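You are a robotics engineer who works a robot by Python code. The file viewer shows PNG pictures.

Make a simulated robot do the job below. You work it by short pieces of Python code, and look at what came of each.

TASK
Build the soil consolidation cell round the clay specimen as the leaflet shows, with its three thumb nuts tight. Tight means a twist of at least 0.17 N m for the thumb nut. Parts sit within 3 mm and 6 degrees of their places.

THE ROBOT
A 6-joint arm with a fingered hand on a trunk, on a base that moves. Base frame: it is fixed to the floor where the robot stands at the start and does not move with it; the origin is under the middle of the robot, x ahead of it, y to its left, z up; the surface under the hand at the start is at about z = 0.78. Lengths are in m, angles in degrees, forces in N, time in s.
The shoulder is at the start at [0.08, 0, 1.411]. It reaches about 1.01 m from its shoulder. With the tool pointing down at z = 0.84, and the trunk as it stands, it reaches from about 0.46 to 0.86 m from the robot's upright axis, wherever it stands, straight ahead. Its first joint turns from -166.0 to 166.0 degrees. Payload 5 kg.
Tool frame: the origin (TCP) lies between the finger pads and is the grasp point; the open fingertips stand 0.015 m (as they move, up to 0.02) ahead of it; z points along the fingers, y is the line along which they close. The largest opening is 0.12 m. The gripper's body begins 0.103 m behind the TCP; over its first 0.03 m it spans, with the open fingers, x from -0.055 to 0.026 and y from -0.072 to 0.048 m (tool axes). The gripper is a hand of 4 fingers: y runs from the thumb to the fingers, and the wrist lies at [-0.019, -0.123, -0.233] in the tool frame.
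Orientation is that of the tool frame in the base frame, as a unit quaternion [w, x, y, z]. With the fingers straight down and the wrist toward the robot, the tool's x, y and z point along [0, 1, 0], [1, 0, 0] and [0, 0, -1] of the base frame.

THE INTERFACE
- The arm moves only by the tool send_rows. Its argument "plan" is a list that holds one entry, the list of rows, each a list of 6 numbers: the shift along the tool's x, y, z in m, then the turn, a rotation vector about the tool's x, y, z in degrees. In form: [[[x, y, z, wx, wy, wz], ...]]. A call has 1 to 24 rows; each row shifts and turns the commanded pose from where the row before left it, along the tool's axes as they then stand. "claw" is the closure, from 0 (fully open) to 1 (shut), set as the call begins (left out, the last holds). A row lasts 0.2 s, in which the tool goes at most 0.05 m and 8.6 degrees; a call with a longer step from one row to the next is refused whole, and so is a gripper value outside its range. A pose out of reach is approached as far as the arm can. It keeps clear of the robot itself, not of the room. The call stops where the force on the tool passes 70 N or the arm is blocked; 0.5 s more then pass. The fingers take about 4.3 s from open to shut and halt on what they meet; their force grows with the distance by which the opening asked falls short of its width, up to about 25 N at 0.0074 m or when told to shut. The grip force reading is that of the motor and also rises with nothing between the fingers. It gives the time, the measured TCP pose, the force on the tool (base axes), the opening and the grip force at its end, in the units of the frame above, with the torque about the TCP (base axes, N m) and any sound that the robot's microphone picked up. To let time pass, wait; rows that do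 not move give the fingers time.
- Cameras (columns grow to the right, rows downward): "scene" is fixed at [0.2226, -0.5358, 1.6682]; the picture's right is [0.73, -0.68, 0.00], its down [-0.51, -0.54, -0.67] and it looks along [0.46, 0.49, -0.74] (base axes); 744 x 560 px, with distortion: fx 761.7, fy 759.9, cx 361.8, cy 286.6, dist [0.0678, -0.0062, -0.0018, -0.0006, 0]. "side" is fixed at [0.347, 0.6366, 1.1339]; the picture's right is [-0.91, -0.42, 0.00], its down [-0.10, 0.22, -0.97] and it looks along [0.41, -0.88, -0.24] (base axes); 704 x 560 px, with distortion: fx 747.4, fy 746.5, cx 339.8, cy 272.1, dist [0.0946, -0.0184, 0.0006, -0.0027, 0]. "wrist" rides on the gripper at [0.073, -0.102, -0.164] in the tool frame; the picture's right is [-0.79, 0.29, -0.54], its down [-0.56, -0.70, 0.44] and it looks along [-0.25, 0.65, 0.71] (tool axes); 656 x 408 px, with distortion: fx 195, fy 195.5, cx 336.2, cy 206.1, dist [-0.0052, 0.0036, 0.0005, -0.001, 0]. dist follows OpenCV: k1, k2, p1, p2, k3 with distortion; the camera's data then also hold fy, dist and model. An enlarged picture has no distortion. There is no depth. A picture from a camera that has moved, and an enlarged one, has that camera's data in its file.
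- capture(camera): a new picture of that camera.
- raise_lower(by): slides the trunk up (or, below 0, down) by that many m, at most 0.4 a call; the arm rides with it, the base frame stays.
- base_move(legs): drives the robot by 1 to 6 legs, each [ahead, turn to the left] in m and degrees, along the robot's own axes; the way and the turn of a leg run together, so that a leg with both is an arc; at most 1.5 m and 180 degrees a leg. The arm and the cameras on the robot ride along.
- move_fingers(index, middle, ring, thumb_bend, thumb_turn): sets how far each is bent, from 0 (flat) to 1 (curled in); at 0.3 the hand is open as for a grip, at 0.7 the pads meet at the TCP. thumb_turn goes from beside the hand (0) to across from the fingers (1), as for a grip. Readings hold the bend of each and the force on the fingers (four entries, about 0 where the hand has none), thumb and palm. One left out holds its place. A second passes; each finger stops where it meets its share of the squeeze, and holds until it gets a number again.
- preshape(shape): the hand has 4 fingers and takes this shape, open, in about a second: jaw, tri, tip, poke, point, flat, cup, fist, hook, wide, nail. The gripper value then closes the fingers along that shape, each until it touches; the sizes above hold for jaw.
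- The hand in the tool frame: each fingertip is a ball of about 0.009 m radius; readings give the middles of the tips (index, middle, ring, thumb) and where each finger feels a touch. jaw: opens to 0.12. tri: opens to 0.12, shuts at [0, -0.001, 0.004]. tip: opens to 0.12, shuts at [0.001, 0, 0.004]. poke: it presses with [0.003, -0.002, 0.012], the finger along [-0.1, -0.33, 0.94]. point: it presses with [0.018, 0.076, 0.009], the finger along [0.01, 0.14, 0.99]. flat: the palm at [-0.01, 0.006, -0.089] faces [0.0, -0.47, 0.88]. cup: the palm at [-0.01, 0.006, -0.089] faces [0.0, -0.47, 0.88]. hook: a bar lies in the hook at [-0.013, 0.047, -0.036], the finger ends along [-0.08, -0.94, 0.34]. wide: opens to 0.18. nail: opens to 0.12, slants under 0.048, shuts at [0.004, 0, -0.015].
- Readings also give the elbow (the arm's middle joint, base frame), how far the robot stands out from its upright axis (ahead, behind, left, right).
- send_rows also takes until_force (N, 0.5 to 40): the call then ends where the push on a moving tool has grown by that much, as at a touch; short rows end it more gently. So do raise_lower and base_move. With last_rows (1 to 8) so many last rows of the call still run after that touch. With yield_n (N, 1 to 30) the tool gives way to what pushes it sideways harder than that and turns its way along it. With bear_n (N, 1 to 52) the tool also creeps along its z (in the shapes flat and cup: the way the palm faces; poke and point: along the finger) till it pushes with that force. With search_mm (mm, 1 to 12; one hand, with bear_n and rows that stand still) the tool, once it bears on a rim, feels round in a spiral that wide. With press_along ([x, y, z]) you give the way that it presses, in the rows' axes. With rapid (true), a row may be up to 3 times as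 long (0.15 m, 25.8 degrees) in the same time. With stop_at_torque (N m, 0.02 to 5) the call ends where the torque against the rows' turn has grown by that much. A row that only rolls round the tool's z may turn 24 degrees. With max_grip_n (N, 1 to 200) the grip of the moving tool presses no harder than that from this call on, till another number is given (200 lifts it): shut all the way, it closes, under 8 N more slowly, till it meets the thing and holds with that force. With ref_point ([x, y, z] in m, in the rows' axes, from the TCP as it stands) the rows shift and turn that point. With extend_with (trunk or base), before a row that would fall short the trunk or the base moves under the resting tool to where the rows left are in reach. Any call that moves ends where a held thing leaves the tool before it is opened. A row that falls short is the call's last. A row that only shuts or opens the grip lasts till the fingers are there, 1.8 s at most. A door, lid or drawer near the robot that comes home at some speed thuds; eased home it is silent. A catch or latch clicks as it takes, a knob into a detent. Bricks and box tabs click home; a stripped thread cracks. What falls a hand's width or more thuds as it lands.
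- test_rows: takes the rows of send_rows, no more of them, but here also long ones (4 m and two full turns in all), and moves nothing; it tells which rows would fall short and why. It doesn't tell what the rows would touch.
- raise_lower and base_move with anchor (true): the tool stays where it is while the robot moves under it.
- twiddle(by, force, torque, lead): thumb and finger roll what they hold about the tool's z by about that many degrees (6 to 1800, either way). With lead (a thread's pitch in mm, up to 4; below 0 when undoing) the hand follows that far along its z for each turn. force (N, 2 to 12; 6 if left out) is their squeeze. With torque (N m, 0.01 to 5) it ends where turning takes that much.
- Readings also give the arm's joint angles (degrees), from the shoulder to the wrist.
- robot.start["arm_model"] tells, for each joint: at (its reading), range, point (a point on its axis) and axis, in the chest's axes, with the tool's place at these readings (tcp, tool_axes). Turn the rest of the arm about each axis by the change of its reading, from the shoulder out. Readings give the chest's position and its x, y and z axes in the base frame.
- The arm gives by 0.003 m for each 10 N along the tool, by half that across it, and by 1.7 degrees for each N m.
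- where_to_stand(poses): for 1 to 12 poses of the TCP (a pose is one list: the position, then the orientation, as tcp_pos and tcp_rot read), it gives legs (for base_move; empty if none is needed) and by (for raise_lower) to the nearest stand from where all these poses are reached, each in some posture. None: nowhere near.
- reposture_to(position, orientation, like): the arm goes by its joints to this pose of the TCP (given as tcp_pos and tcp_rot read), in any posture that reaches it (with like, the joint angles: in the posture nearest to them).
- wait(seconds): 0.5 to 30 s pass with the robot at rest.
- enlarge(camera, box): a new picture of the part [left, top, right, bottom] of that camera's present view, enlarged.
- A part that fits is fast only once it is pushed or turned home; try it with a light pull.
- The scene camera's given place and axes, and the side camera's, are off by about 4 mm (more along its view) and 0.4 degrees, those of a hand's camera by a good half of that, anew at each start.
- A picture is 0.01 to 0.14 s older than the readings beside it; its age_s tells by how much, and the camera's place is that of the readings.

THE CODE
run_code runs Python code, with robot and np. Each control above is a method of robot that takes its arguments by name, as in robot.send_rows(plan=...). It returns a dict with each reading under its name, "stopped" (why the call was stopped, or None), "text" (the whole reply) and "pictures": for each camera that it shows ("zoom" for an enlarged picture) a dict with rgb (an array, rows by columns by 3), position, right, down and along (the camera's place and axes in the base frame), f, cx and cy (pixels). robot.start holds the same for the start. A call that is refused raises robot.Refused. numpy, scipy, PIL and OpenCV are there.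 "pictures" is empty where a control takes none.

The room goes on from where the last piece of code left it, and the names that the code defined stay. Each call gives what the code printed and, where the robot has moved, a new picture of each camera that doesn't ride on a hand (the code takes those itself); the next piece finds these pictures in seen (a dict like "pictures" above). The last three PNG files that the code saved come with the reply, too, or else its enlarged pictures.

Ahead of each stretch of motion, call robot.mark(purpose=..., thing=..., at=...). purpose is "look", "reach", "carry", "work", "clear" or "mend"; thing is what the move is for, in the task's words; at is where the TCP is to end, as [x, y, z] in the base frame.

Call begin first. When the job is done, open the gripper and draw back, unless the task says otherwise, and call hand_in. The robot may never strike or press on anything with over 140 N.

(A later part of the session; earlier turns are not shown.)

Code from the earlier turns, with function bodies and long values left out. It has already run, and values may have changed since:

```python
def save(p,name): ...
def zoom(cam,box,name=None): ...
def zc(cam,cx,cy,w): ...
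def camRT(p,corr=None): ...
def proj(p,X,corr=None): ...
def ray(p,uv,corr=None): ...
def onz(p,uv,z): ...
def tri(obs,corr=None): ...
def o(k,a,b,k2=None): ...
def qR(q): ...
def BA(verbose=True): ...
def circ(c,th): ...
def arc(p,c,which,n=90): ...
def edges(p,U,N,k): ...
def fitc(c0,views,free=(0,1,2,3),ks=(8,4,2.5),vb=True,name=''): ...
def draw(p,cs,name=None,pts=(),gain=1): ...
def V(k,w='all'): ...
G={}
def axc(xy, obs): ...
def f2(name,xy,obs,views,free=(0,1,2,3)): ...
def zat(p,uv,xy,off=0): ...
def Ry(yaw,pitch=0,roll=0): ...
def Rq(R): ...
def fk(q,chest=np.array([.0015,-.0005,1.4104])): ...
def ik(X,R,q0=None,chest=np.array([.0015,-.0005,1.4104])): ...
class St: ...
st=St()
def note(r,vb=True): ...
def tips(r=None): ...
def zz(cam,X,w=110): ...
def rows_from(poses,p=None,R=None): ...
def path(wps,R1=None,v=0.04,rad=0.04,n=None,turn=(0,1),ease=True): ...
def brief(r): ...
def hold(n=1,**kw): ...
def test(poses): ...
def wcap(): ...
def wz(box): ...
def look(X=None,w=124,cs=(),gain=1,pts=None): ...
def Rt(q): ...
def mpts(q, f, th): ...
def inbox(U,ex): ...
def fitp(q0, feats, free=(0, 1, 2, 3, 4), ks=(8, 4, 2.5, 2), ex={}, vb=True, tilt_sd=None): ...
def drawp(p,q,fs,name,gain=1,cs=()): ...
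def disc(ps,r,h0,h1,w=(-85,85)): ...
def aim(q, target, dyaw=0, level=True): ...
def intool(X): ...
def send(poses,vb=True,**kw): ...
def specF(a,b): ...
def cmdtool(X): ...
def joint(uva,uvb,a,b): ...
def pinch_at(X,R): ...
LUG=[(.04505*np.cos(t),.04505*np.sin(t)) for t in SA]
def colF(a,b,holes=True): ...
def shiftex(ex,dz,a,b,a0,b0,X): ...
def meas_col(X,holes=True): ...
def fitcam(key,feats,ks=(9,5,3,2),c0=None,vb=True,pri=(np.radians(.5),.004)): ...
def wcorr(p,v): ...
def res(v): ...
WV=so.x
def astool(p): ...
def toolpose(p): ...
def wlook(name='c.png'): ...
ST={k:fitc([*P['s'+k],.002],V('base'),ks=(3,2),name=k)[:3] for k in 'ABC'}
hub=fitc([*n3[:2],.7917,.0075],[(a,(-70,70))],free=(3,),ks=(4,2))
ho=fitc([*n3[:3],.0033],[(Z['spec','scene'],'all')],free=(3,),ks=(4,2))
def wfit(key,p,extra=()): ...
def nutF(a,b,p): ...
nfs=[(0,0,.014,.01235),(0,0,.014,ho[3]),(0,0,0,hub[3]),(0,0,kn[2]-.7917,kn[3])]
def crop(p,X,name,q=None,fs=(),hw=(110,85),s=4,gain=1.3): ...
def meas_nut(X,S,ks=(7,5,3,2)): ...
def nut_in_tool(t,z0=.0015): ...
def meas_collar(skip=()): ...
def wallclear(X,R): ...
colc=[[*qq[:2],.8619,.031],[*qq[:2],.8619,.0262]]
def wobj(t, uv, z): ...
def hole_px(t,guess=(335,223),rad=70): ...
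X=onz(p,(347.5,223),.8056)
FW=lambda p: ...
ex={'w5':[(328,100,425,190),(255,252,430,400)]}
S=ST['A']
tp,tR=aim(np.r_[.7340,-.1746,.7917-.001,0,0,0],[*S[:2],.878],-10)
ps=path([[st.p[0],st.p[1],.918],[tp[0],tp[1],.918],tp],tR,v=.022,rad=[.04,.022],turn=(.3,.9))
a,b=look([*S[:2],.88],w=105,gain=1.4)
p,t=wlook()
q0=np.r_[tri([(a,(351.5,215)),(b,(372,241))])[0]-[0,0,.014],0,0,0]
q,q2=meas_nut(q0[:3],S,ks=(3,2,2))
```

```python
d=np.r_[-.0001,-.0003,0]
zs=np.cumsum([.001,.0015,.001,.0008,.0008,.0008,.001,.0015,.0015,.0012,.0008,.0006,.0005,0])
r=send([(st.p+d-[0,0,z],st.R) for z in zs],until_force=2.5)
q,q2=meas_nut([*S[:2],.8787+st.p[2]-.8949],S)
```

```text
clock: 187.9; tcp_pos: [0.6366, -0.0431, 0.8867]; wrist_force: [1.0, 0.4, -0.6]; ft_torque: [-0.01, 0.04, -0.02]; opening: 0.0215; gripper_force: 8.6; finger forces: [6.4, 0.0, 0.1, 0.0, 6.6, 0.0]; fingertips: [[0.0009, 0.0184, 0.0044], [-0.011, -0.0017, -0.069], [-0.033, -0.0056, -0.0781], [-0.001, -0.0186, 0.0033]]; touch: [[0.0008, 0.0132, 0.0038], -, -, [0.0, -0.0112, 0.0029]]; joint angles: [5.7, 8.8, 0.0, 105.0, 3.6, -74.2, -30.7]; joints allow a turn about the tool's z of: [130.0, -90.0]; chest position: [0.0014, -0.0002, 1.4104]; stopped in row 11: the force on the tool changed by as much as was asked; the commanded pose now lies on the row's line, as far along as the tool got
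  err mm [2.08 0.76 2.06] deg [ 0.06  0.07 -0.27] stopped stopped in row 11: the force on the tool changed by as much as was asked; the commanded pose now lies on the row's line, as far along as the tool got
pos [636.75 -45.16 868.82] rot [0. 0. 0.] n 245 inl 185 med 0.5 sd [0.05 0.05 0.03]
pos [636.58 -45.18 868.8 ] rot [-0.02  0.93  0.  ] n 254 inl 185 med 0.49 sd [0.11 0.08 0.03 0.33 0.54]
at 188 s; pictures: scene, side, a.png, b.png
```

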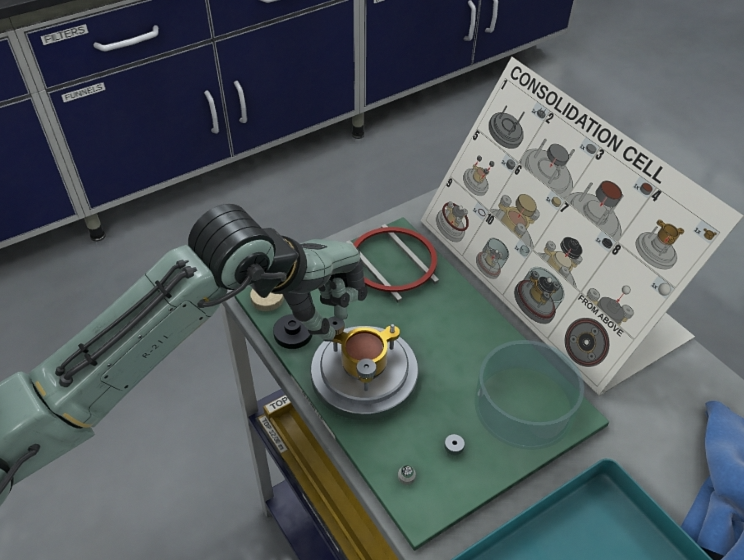

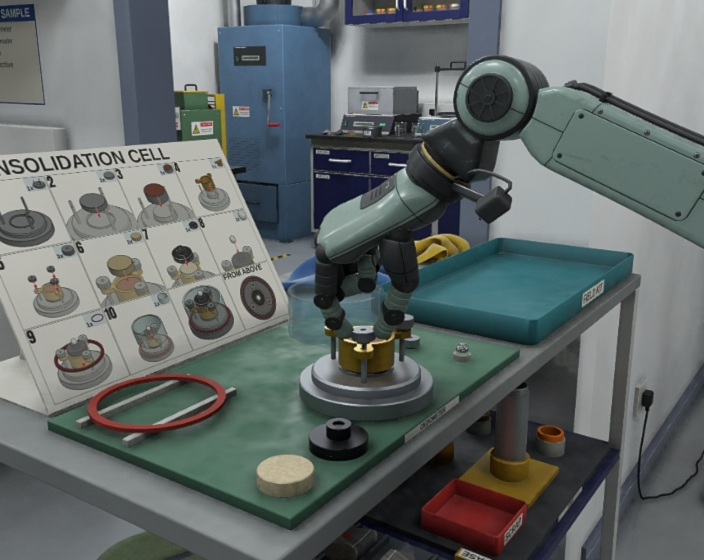

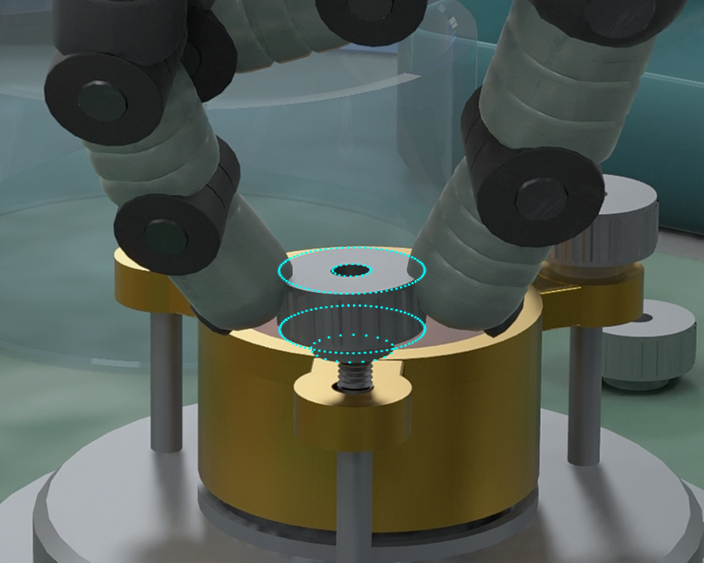

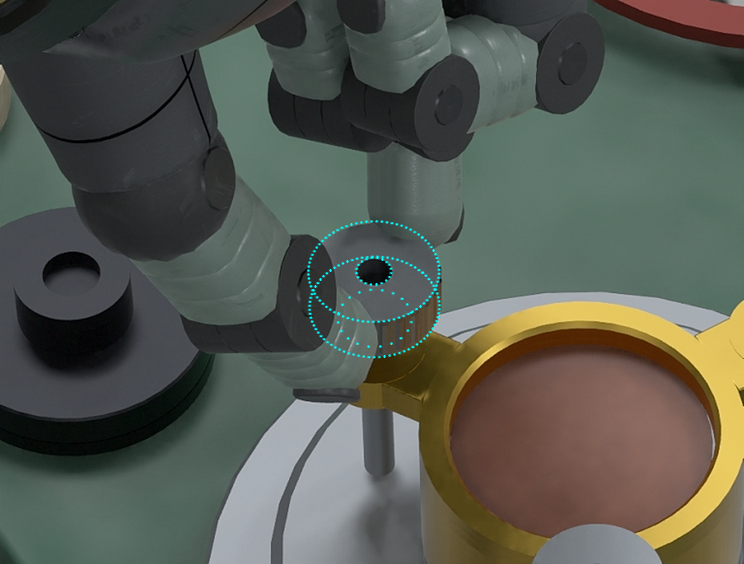

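```python
d=np.r_[-.0006,-.0003,0]
r=send([(st.p+d-[0,0,z],st.R) for z in (.0003,.0011,.0019,.0026,.0031)],until_force=3)
q,q2=meas_nut([*S[:2],.866],S)
tR=Ry(20); tp=np.r_[S[:2]+[0,.0003],.8800]-tR@[.0004,-.0005,0]
robot.mark(purpose='work',thing='second thumb nut',at=(tp-[0,0,.004]).tolist())
r=send([(st.p,st.R)]*2+path([tp],tR,n=5),claw=.735)
p,t=wlook();print(hole_px(t),wobj(t,hole_px(t),.8799)*1000)
q,q2=meas_nut([*S[:2],.866],S)
```

```text
clock: 189.2; tcp_pos: [0.6338, -0.0449, 0.8834]; wrist_force: [-0.5, 1.0, 0.4]; ft_torque: [0.01, -0.02, 0.0]; opening: 0.0211; gripper_force: 8.2; finger forces: [6.9, 0.0, 0.0, 0.0, 6.5, 0.0]; fingertips: [[0.0009, 0.0184, 0.0044], [-0.011, -0.0017, -0.069], [-0.033, -0.0056, -0.0781], [0.0013, -0.0189, 0.0029]]; touch: [[0.001, 0.014, 0.0049], -, -, [0.0012, -0.0106, 0.0035]]; joint angles: [5.9, 8.5, 0.0, 104.7, 3.7, -73.7, -30.9]; joints allow a turn about the tool's z of: [130.0, -90.0]; chest position: [0.0013, -0.0, 1.4104]
  err mm [-0.12 -0.74  1.86] deg [ 0.06  0.07 -0.27] stopped None
pos [636.05 -45.46 865.88] rot [0. 0. 0.] n 270 inl 202 med 0.36 sd [0.05 0.04 0.02]
pos [636.1  -45.4  865.88] rot [ 0.28 -0.21  0.  ] n 270 inl 206 med 0.28 sd [0.09 0.07 0.02 0.28 0.39]
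clock: 191.7; tcp_pos: [0.637, -0.0469, 0.8807]; wrist_force: [0.0, -0.1, 0.1]; ft_torque: [0.01, -0.01, 0.02]; opening: 0.0318; gripper_force: 0.1; finger forces: [0.0, 0.0, 0.0, 0.0, 0.0, 0.0]; fingertips: [[0.0009, 0.0254, 0.0046], [-0.0116, -0.0038, -0.0551], [-0.0329, -0.0079, -0.0654], [-0.0004, -0.0249, 0.0035]]; joint angles: [13.3, 13.2, 0.0, 98.7, 19.4, -80.3, -31.3]; joints allow a turn about the tool's z of: [120.0, -100.0]; chest position: [0.0014, -0.0002, 1.4104]
  err mm [ 0.47 -1.25  0.7 ] deg [-0.25  0.04 -0.05] stopped None
[341.3537 222.249 ] [-0.1967  1.8529  4.2005]
pos [636.06 -45.45 865.88] rot [0. 0. 0.] n 270 inl 197 med 0.34 sd [0.05 0.04 0.02]
pos [636.12 -45.4  865.88] rot [ 0.27 -0.28  0.  ] n 274 inl 196 med 0.44 sd [0.09 0.07 0.03 0.3  0.39]
at 192 s; pictures: scene, side, c.png, a.png, b.png
```

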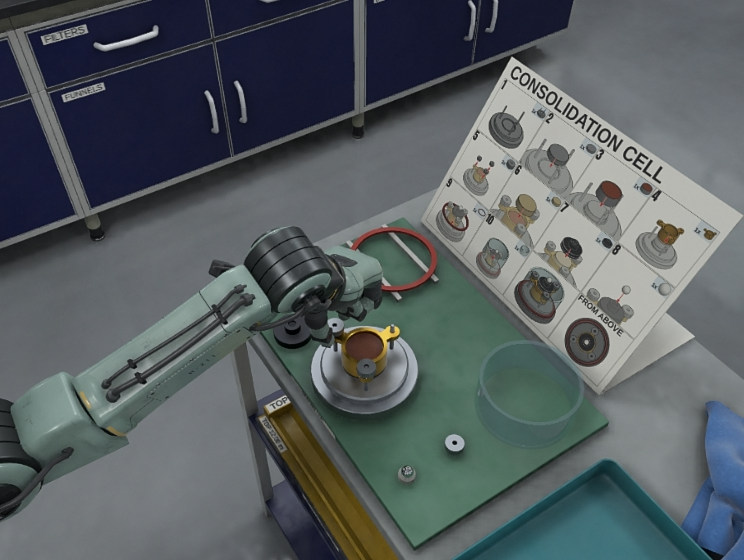

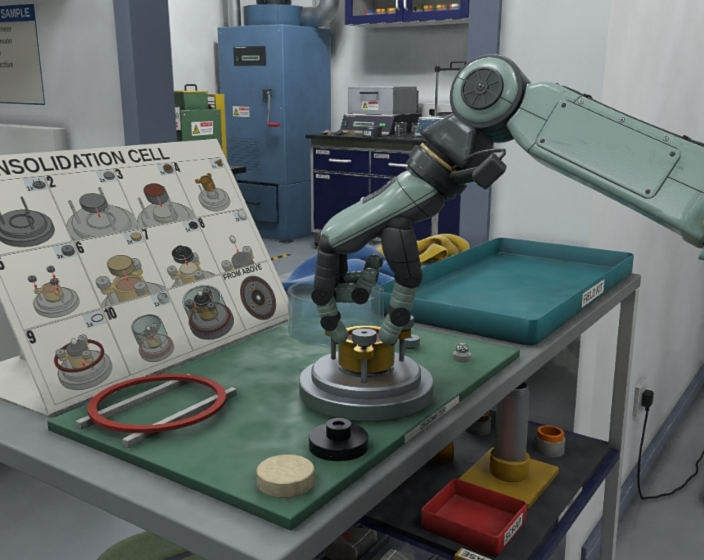

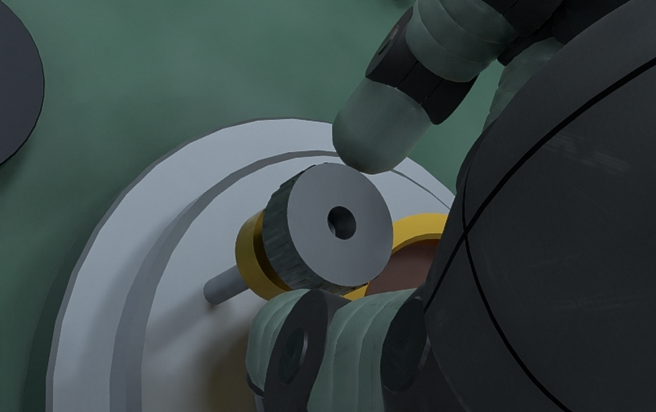

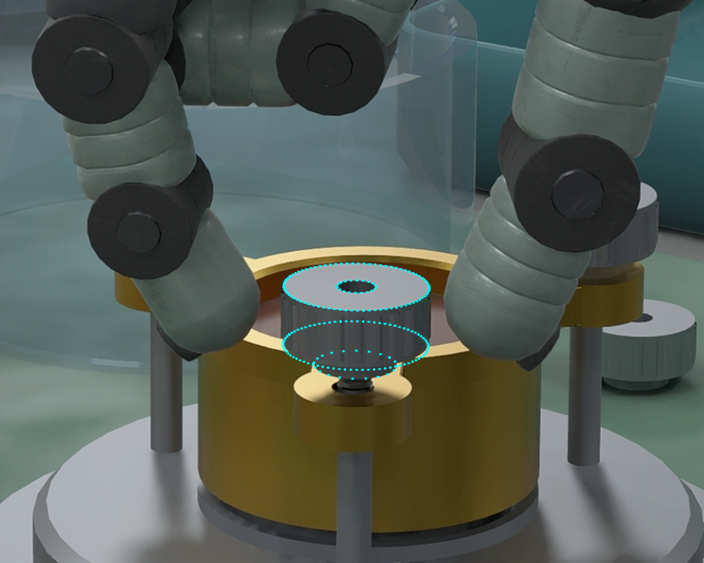

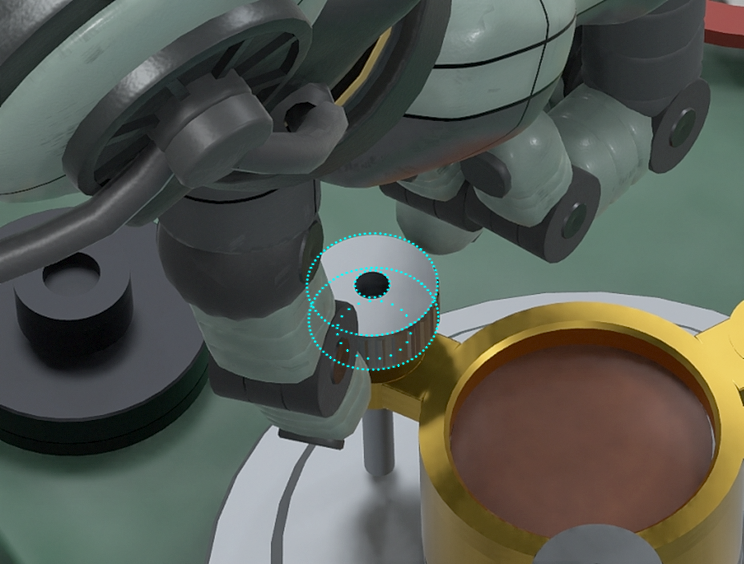

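```python
def nutz(S,z0):
    a=zz('side',[*S[:2],.87],115)
    F=[(a,(0,0,.014,.01235),(-180,180)),(a,(0,0,.014,.0033),(-180,180)),(a,(0,0,.0035,.01235),(-85,85))]
    q=fitp([*S[:2],z0],F,free=(2,),ks=(8,5,3,2),vb=False);q=fitp(q,F,free=(0,2),ks=(3,2));drawp(a,q,nfs,'b.png',gain=1.3);return q[2]
def twid(by,**kw):
    r=note(robot.twiddle(by=by,**kw),False)
    st.p=st.p-[0,0,abs(r['fingers rolled'])/360*kw.get('lead',0)/1000];brief(r);return r
r=twid(930,force=6,torque=.1,lead=1.4)
nutz(S,.8622);qq,a2,b2=meas_collar((0,2))
```

```text
clock: 239.7; tcp_pos: [0.6362, -0.0485, 0.8769]; wrist_force: [0.8, 0.2, -0.2]; mean force: [0.4, 0.06, 0.18]; ft_torque: [-0.02, 0.01, -0.01]; opening: 0.0225; gripper_force: 0.0; finger forces: [0.1, 0.0, 0.0, 0.1, 0.0, 0.1]; fingertips: [[0.0089, 0.0204, 0.0043], [-0.0107, -0.0031, -0.0603], [-0.0334, -0.0067, -0.0696], [-0.0087, -0.0219, 0.0025]]; joint angles: [13.4, 13.1, 0.0, 98.2, 19.4, -79.8, -31.5]; chest position: [0.0015, -0.0002, 1.4104]; fingers rolled: 931.0; strokes: 23
  err mm [-0.33 -2.85  0.52] deg [-0.25  0.04 -0.05] stopped None
pos [636.16 -45.74 861.88] rot [0. 0. 0.] n 148 inl 123 med 0.31 sd [0.05 0.03]
pos [651.05 -87.73 829.73] rot [ 0.03  0.08 -0.76] n 432 inl 356 med 0.44 sd [0.05 0.04 0.03 0.05 0.07 0.09]
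at 240 s; pictures: scene, side, b.png, a.png
```

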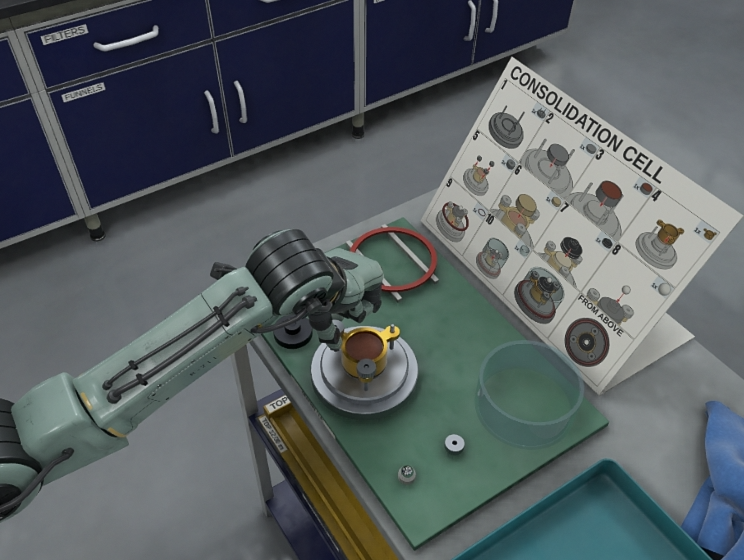

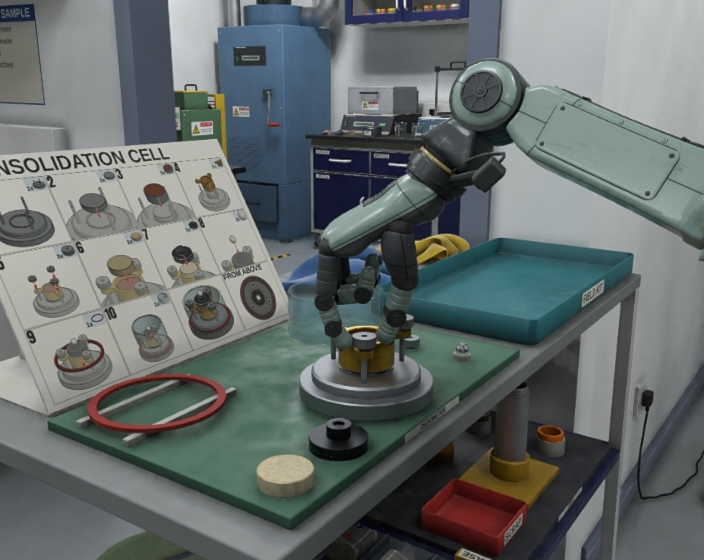

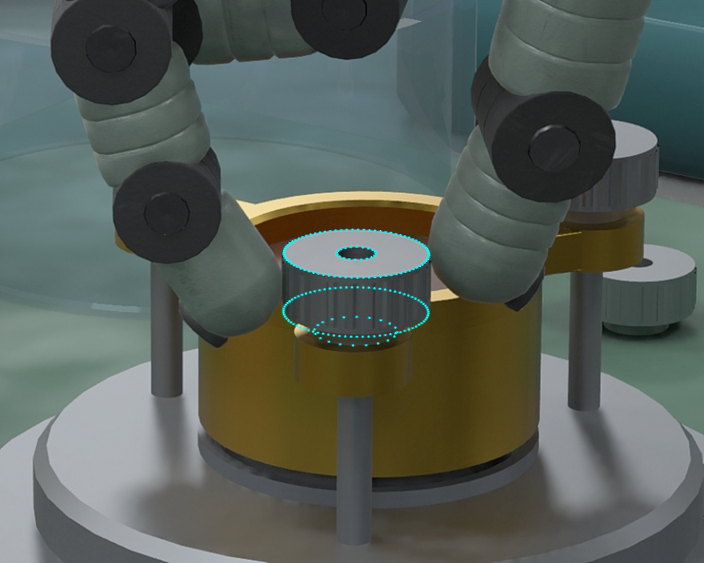

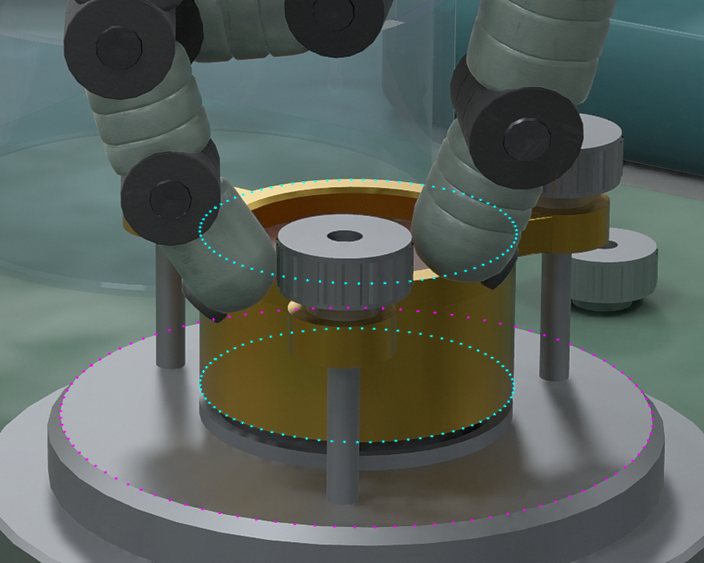

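```python
OC=np.array([-.0008,-.0018,0.0005])
tR=Ry(-65); tp=pinch_at([*G['n3'][:2],.8032],tR)
robot.mark(purpose='reach',thing='third thumb nut',at=tp.tolist())
ps=path([[st.p[0],st.p[1],.92],[tp[0],tp[1],.915],tp+[0,0,.018]],tR,v=.028,rad=[.022,.05],turn=(0.1,.85));print(len(ps));test(ps)
r=send(ps+[ps[-1]],claw=.70)
p,t=wlook()
a,b=look()
u=hole_px(t,(315,225));print(u,wobj(t,u,.8056)*1000)
```

```text
17
every row is in reach
fingertips at the last pose, as now bent (base frame): [[0.672, -0.27, 0.822], [0.646, -0.253, 0.885], [0.625, -0.259, 0.895], [0.644, -0.233, 0.824]]
clock: 243.8; tcp_pos: [0.66, -0.2521, 0.826]; wrist_force: [1.0, 0.3, -0.3]; ft_torque: [-0.01, -0.02, 0.0]; opening: 0.035; gripper_force: 0.0; finger forces: [0.0, 0.0, 0.0, 0.0, 0.0, 0.0]; fingertips: [[-0.0003, 0.0271, 0.0053], [-0.0121, -0.0043, -0.0549], [-0.0334, -0.0074, -0.0663], [0.0004, -0.0285, 0.0035]]; joint angles: [16.2, 22.0, 0.0, 76.4, -28.2, -74.0, 50.9]; joints allow a turn about the tool's z of: [60.0, -130.0]; chest position: [0.0014, -0.0003, 1.4104]
  err mm [ 1.98 -1.54  1.  ] deg [ 0.02 -0.11 -0.04] stopped None
[303.2749 259.0088] [ -1.1656  -0.3808 -15.1006]
at 244 s; pictures: scene, side, c.png, a.png, b.png
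```

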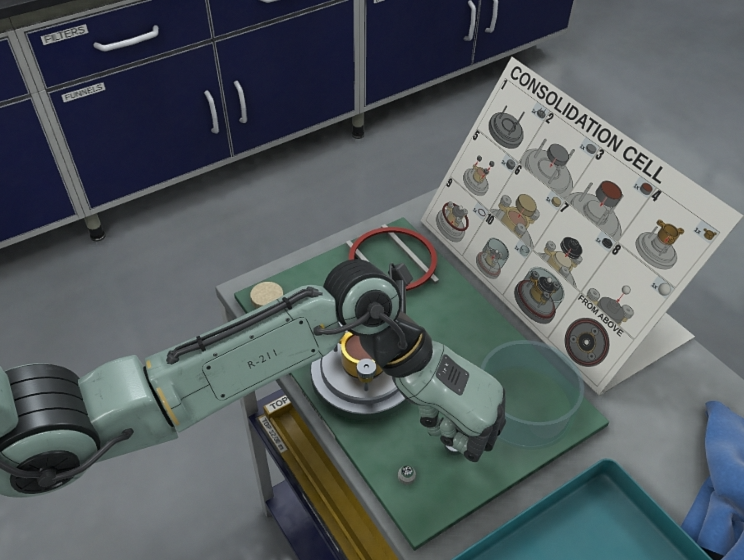

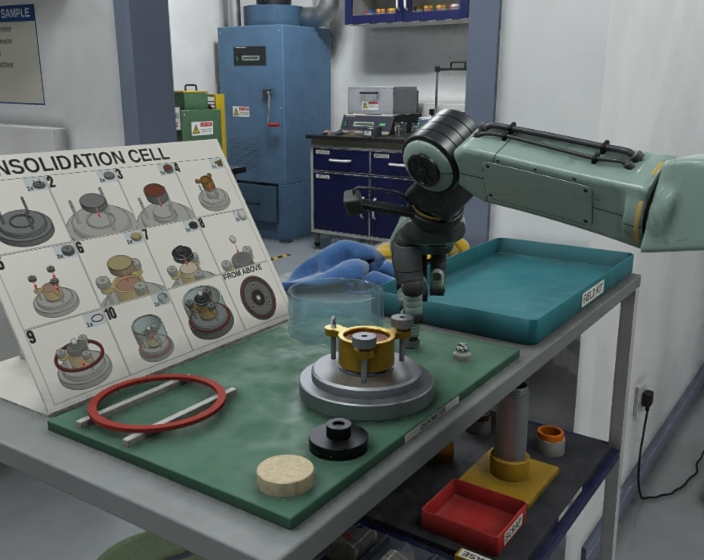

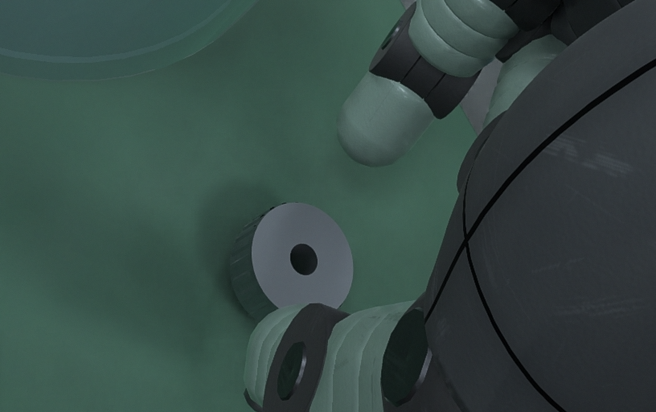

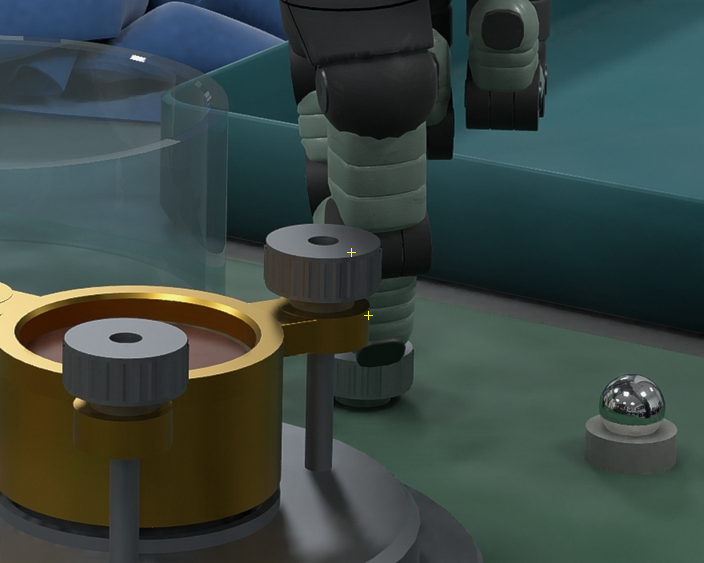

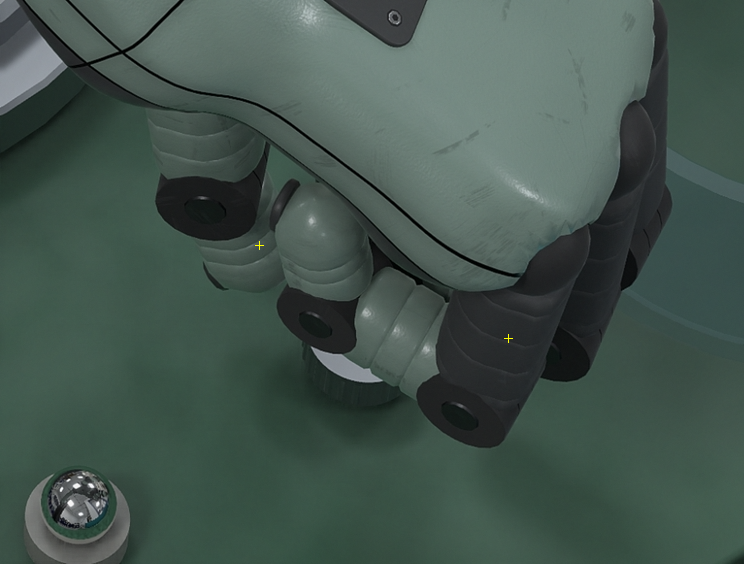

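```python
tp=st.p+[-.0005,-.0002,-.0183]
r=send(path([tp+[0,0,.011],tp],v=.006,rad=.004)+[(tp,st.R)],until_force=3)
p,t=wlook('a.png')
e=wobj(t,hole_px(t),.8056);print(hole_px(t),e*1000)
if not r['stopped'] and np.linalg.norm(e[:2])<.0016:
    r=hold(1,claw=1,max_grip_n=8)
    p,t=wlook();print(hole_px(t),wobj(t,hole_px(t),.8056)*1000)
```

```text
clock: 245.4; tcp_pos: [0.657, -0.2523, 0.8086]; wrist_force: [0.4, 0.8, 0.7]; ft_torque: [-0.02, -0.02, -0.01]; opening: 0.035; gripper_force: 0.0; finger forces: [0.2, 0.0, 0.0, 0.1, 0.0, 0.1]; fingertips: [[-0.0003, 0.0271, 0.0053], [-0.0121, -0.0043, -0.0549], [-0.0334, -0.0074, -0.0663], [0.0004, -0.0285, 0.0035]]; joint angles: [16.4, 21.8, 0.0, 73.6, -28.6, -71.2, 52.3]; joints allow a turn about the tool's z of: [60.0, -120.0]; chest position: [0.0016, -0.0003, 1.4104]
  err mm [-0.52 -1.54  1.9 ] deg [ 0.02 -0.11 -0.04] stopped None
[345.6242 232.8685] [-0.4393  0.2905  3.1994]
clock: 246.9; tcp_pos: [0.6566, -0.2522, 0.8085]; wrist_force: [-1.1, -0.4, 2.0]; mean force: [0.24, -0.4, 0.89]; ft_torque: [-0.05, -0.01, -0.02]; opening: 0.0201; gripper_force: 7.8; finger forces: [8.2, 0.1, 0.0, 0.0, 7.2, 0.0]; fingertips: [[0.0016, 0.0171, 0.0056], [-0.0123, -0.0045, -0.0609], [-0.0325, -0.008, -0.0712], [0.0005, -0.0211, 0.0038]]; touch: [[0.0023, 0.012, 0.0058], -, -, [0.0008, -0.0133, 0.003]]; joint angles: [16.3, 21.8, 0.0, 73.6, -28.6, -71.2, 52.3]; joints allow a turn about the tool's z of: [60.0, -120.0]; chest position: [0.0013, -0.0004, 1.4104]
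  err mm [-0.92 -1.44  1.8 ] deg [ 0.02 -0.11 -0.04] stopped None
[345.3976 228.7695] [ 0.1839 -0.2497  3.1994]
at 247 s; pictures: scene, side, a.png, c.png
```

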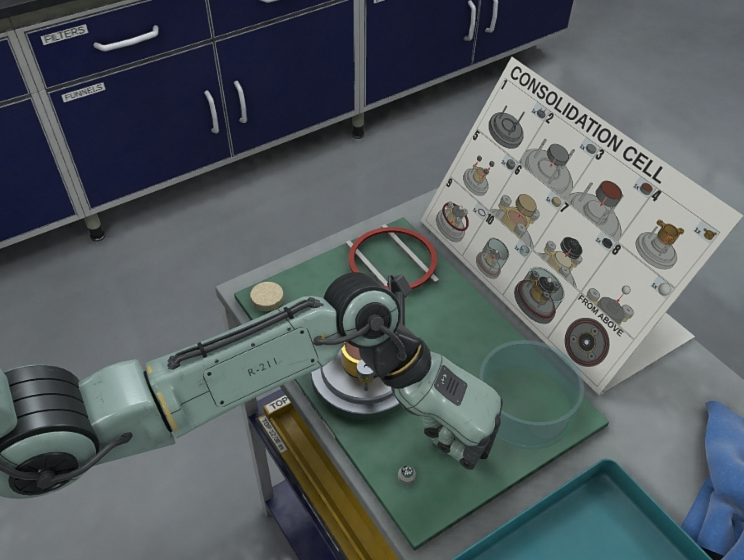

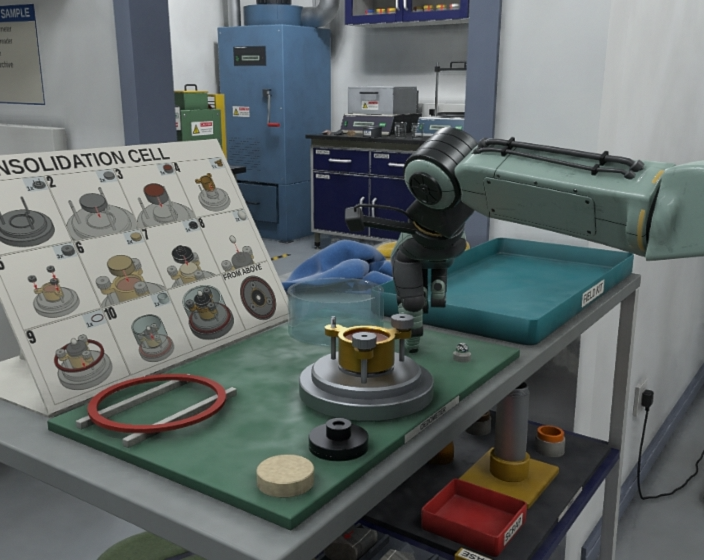

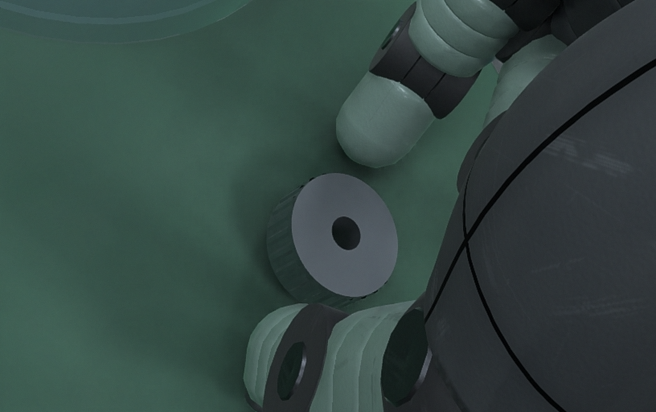

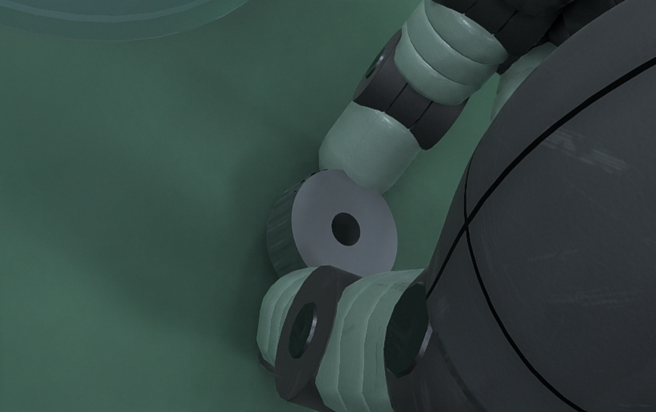

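```python
S=ST['B']
tp,tR=aim(np.r_[.6577,-.2522,.7917-.001,0,0,0],[*S[:2],.878],-30)
robot.mark(purpose='carry',thing='third thumb nut',at=(tp-[0,0,.012]).tolist())
ps=path([[st.p[0],st.p[1],.916],[tp[0],tp[1],.916],tp],tR,v=.022,rad=[.06,.021],turn=(.2,.9));print(len(ps));test(ps)
r=send(ps+[ps[-1]])
a,b=look([*S[:2],.88],w=105,gain=1.4);p,t=wlook()
```

```text
15
every row is in reach
fingertips at the last pose, as now bent (base frame): [[0.697, -0.113, 0.891], [0.685, -0.091, 0.957], [0.664, -0.085, 0.967], [0.698, -0.075, 0.893]]
clock: 250.3; tcp_pos: [0.6971, -0.0956, 0.8952]; wrist_force: [-0.2, 0.2, 0.1]; ft_torque: [0.03, 0.0, 0.03]; opening: 0.0194; gripper_force: 7.9; finger forces: [7.2, 0.0, 0.0, 0.0, 7.2, 0.1]; fingertips: [[0.0016, 0.0171, 0.0056], [-0.011, -0.0024, -0.0704], [-0.0328, -0.0042, -0.0778], [0.0012, -0.021, 0.0037]]; touch: [[0.0007, 0.0112, 0.0044], -, -, [0.0017, -0.0128, 0.0029]]; joint angles: [-2.8, 35.4, 0.0, 65.6, -37.9, -103.4, 89.8]; joints allow a turn about the tool's z of: [40.0, -190.0]; chest position: [0.0015, -0.0003, 1.4104]
  err mm [ 0.99 -0.94  1.2 ] deg [-0.12 -0.11 -0.39] stopped None
at 250 s; pictures: scene, side, a.png, b.png, c.png
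```

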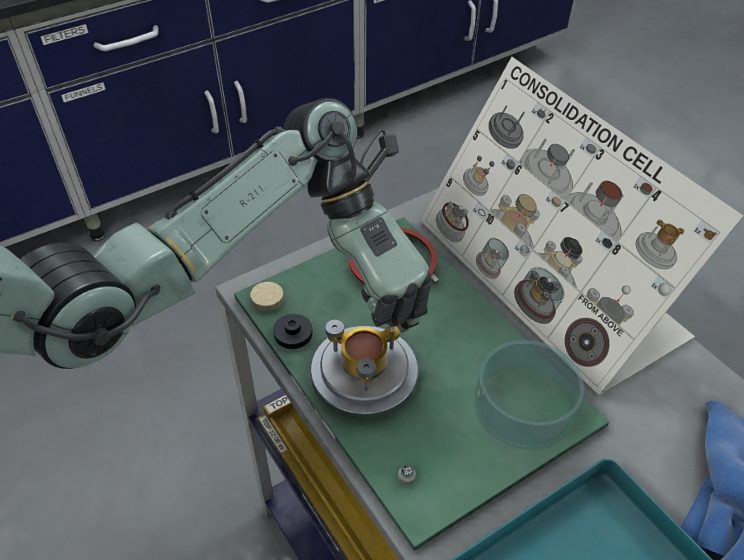

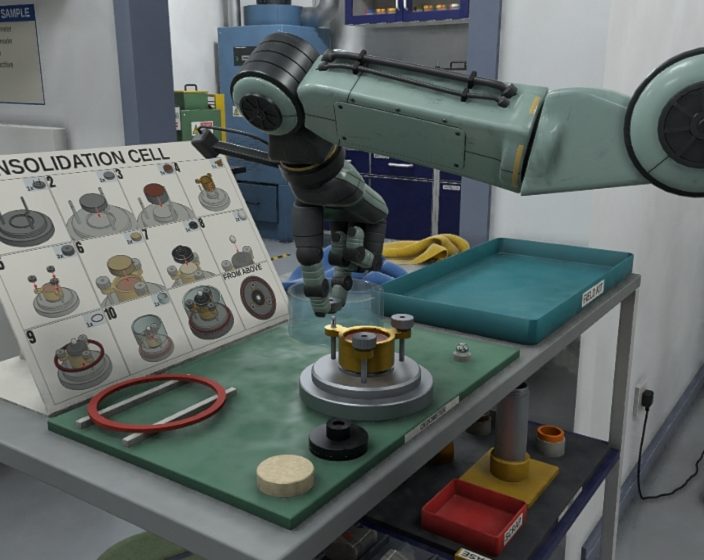

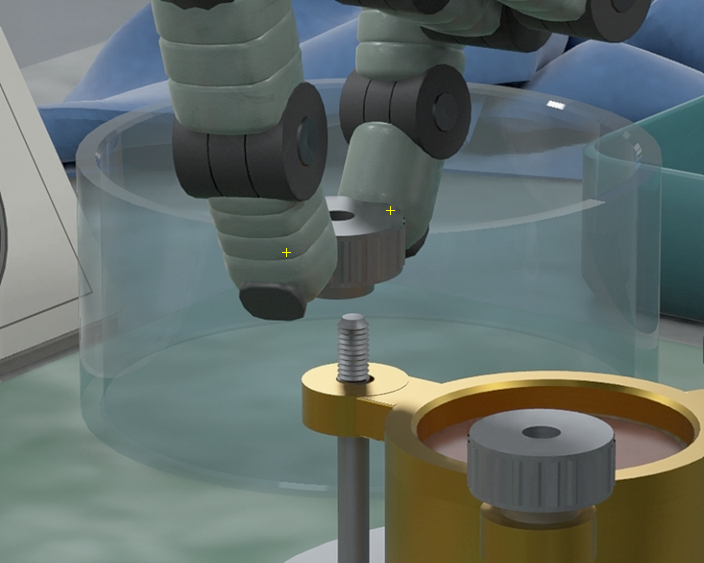

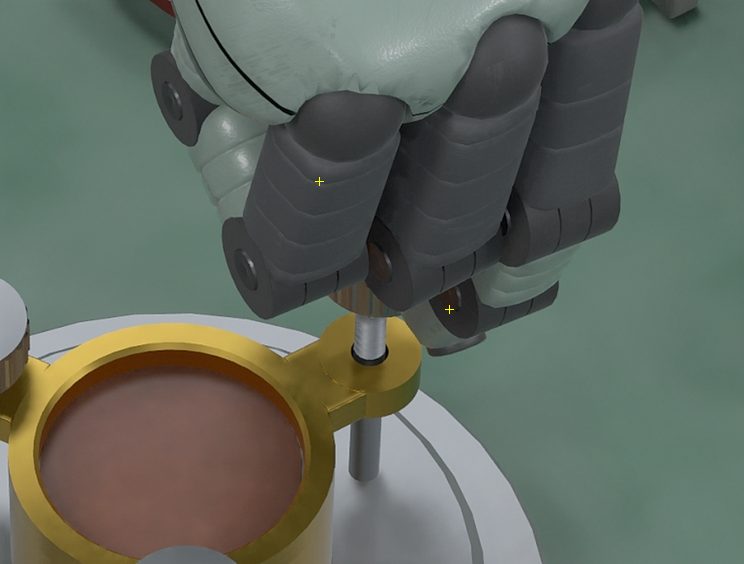

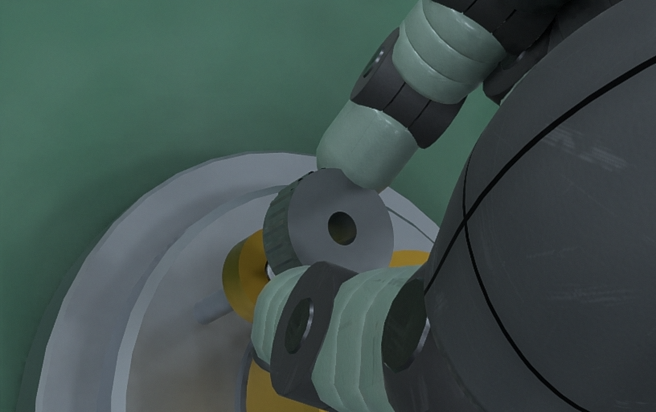

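```python
a0,b0=a,b;q0=np.r_[zat(a,(338,215),S[:2]+[.002,0])-[0,0,.014],0,0,0];print(q0)
EXn={'side':[(170,80,337,325),(335,120,445,205)],'scene':[(215,100,372,292),(366,100,520,305),(384,300,480,360)]}
def nutF(a,b,p):
    return [(a,(0,0,.014,.01235),(-180,180)),(a,(0,0,.014,ho[3]),(-180,180)),(a,(0,0,0,hub[3]),(-80,85)),(a,(0,0,.0035,.01235),(35,85)),(a,(.0005,.003,.007),'R'),(b,(0,0,.0035,.01235),(-40,15))]
q,q2=meas_nut(q0[:3],S,ks=(9,6,4,2))
def wchk(key):
    p,t=wlook(None)
    lug=[*(qq[:2]+(Rt(qq)@[*LUG[1],0])[:2])]
    cs=[(G['step_top'],(-100,100)),(G['led_top'],(-100,100)),([*lug,.8618,.01],(-120,120)),([*lug,.8538,.01],(-80,80)),(colc[0],'all')]
    fitcam(key,[(p,c,w) for c,w in cs],c0=wcorr(p,WV),pri=(np.radians(.1),.0015),ks=(7,5,3,2))
    drawp(p,q,nfs[:2],'c.png',cs=[c for c,w in cs],gain=1.5);print('wrist says',onz(p,hole_px(t),q[2]+.014)*1000,'stud',S*1000)
wchk('w6')
```

```text
[ 0.6985 -0.0955  0.8795  0.      0.      0.    ]
pos [698.58 -94.74 879.63] rot [0. 0. 0.] n 194 inl 122 med 0.43 sd [0.09 0.13 0.06]
pos [698.58 -94.86 879.3 ] rot [0.97 2.57 0.  ] n 179 inl 138 med 0.42 sd [0.15 0.34 0.11 0.84 0.45]
w6 [-0.7  -0.24  1.55] [-4.14  1.23  8.53] n 104 inl 61 med 0.49
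wrist says [699.4577 -94.4853 893.6323] stud [695.5492 -95.9976 874.0652]
at 250 s; pictures: a.png, b.png, c.png
```

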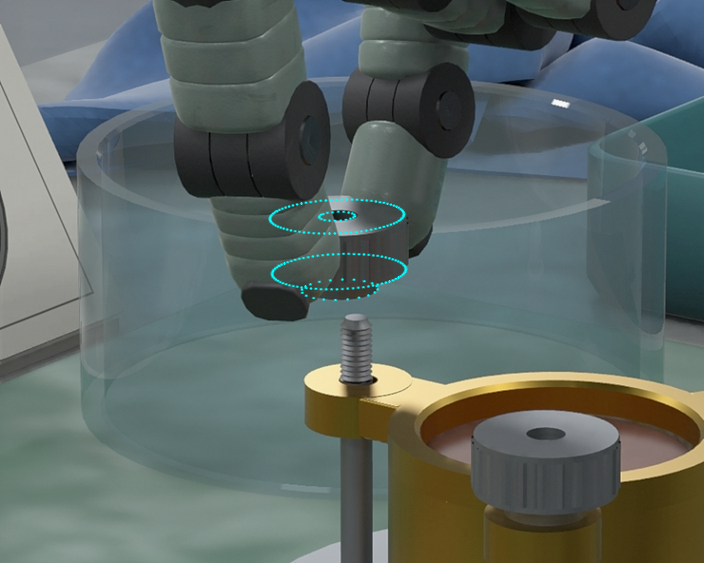

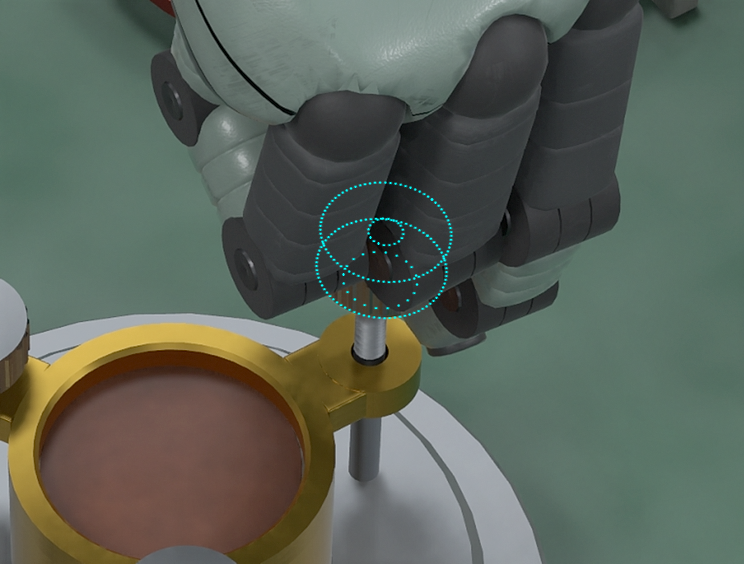

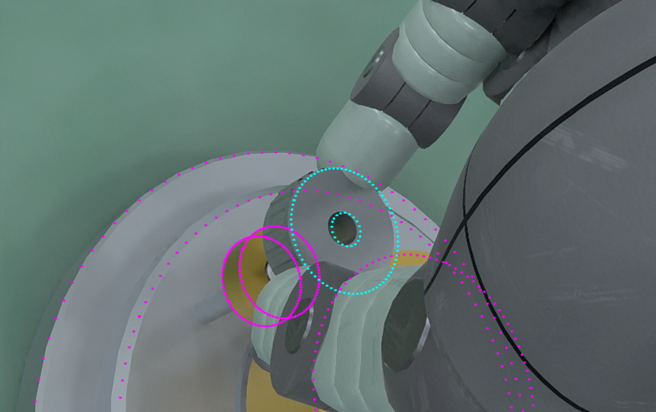

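```python
S2=S[:2]+[.00015,.0003]
d=np.r_[(S2-q[:2])*.85,-.0038]
r=send(path([st.p+d],v=.002)+[(st.p+d,st.R)])
q,q2=meas_nut(q[:3]+d,S,ks=(7,5,3,2));wchk('w7')
```

```text
clock: 251.6; tcp_pos: [0.693, -0.0971, 0.8915]; wrist_force: [-0.2, -0.3, -0.8]; ft_torque: [0.01, 0.0, -0.03]; opening: 0.0183; gripper_force: 8.0; finger forces: [6.8, 0.0, 0.0, 0.0, 6.7, 0.0]; fingertips: [[0.0014, 0.018, 0.0038], [-0.011, -0.0024, -0.0704], [-0.0328, -0.0042, -0.0778], [0.0013, -0.0203, 0.0035]]; touch: [[0.0006, 0.0124, 0.0048], -, -, [0.0012, -0.0125, 0.0034]]; joint angles: [-2.6, 34.7, 0.0, 66.2, -37.8, -103.2, 89.7]; joints allow a turn about the tool's z of: [40.0, -190.0]; chest position: [0.0016, -0.0002, 1.4104]
  err mm [-0.66 -1.63  1.3 ] deg [-0.   -0.11 -0.27] stopped None
pos [695.35 -96.98 875.29] rot [0. 0. 0.] n 191 inl 126 med 0.6 sd [0.17 0.29 0.1 ]
pos [695.2  -96.84 875.18] rot [1.5 1.7 0. ] n 187 inl 143 med 0.44 sd [0.14 0.29 0.1  0.64 0.36]
w7 [1.66 3.63 2.32] [11.14 -7.26 15.27] n 75 inl 42 med 0.59
wrist says [ 693.3183 -103.4224  889.2883] stud [695.5492 -95.9976 874.0652]
at 252 s; pictures: scene, side, a.png, b.png, c.png
```

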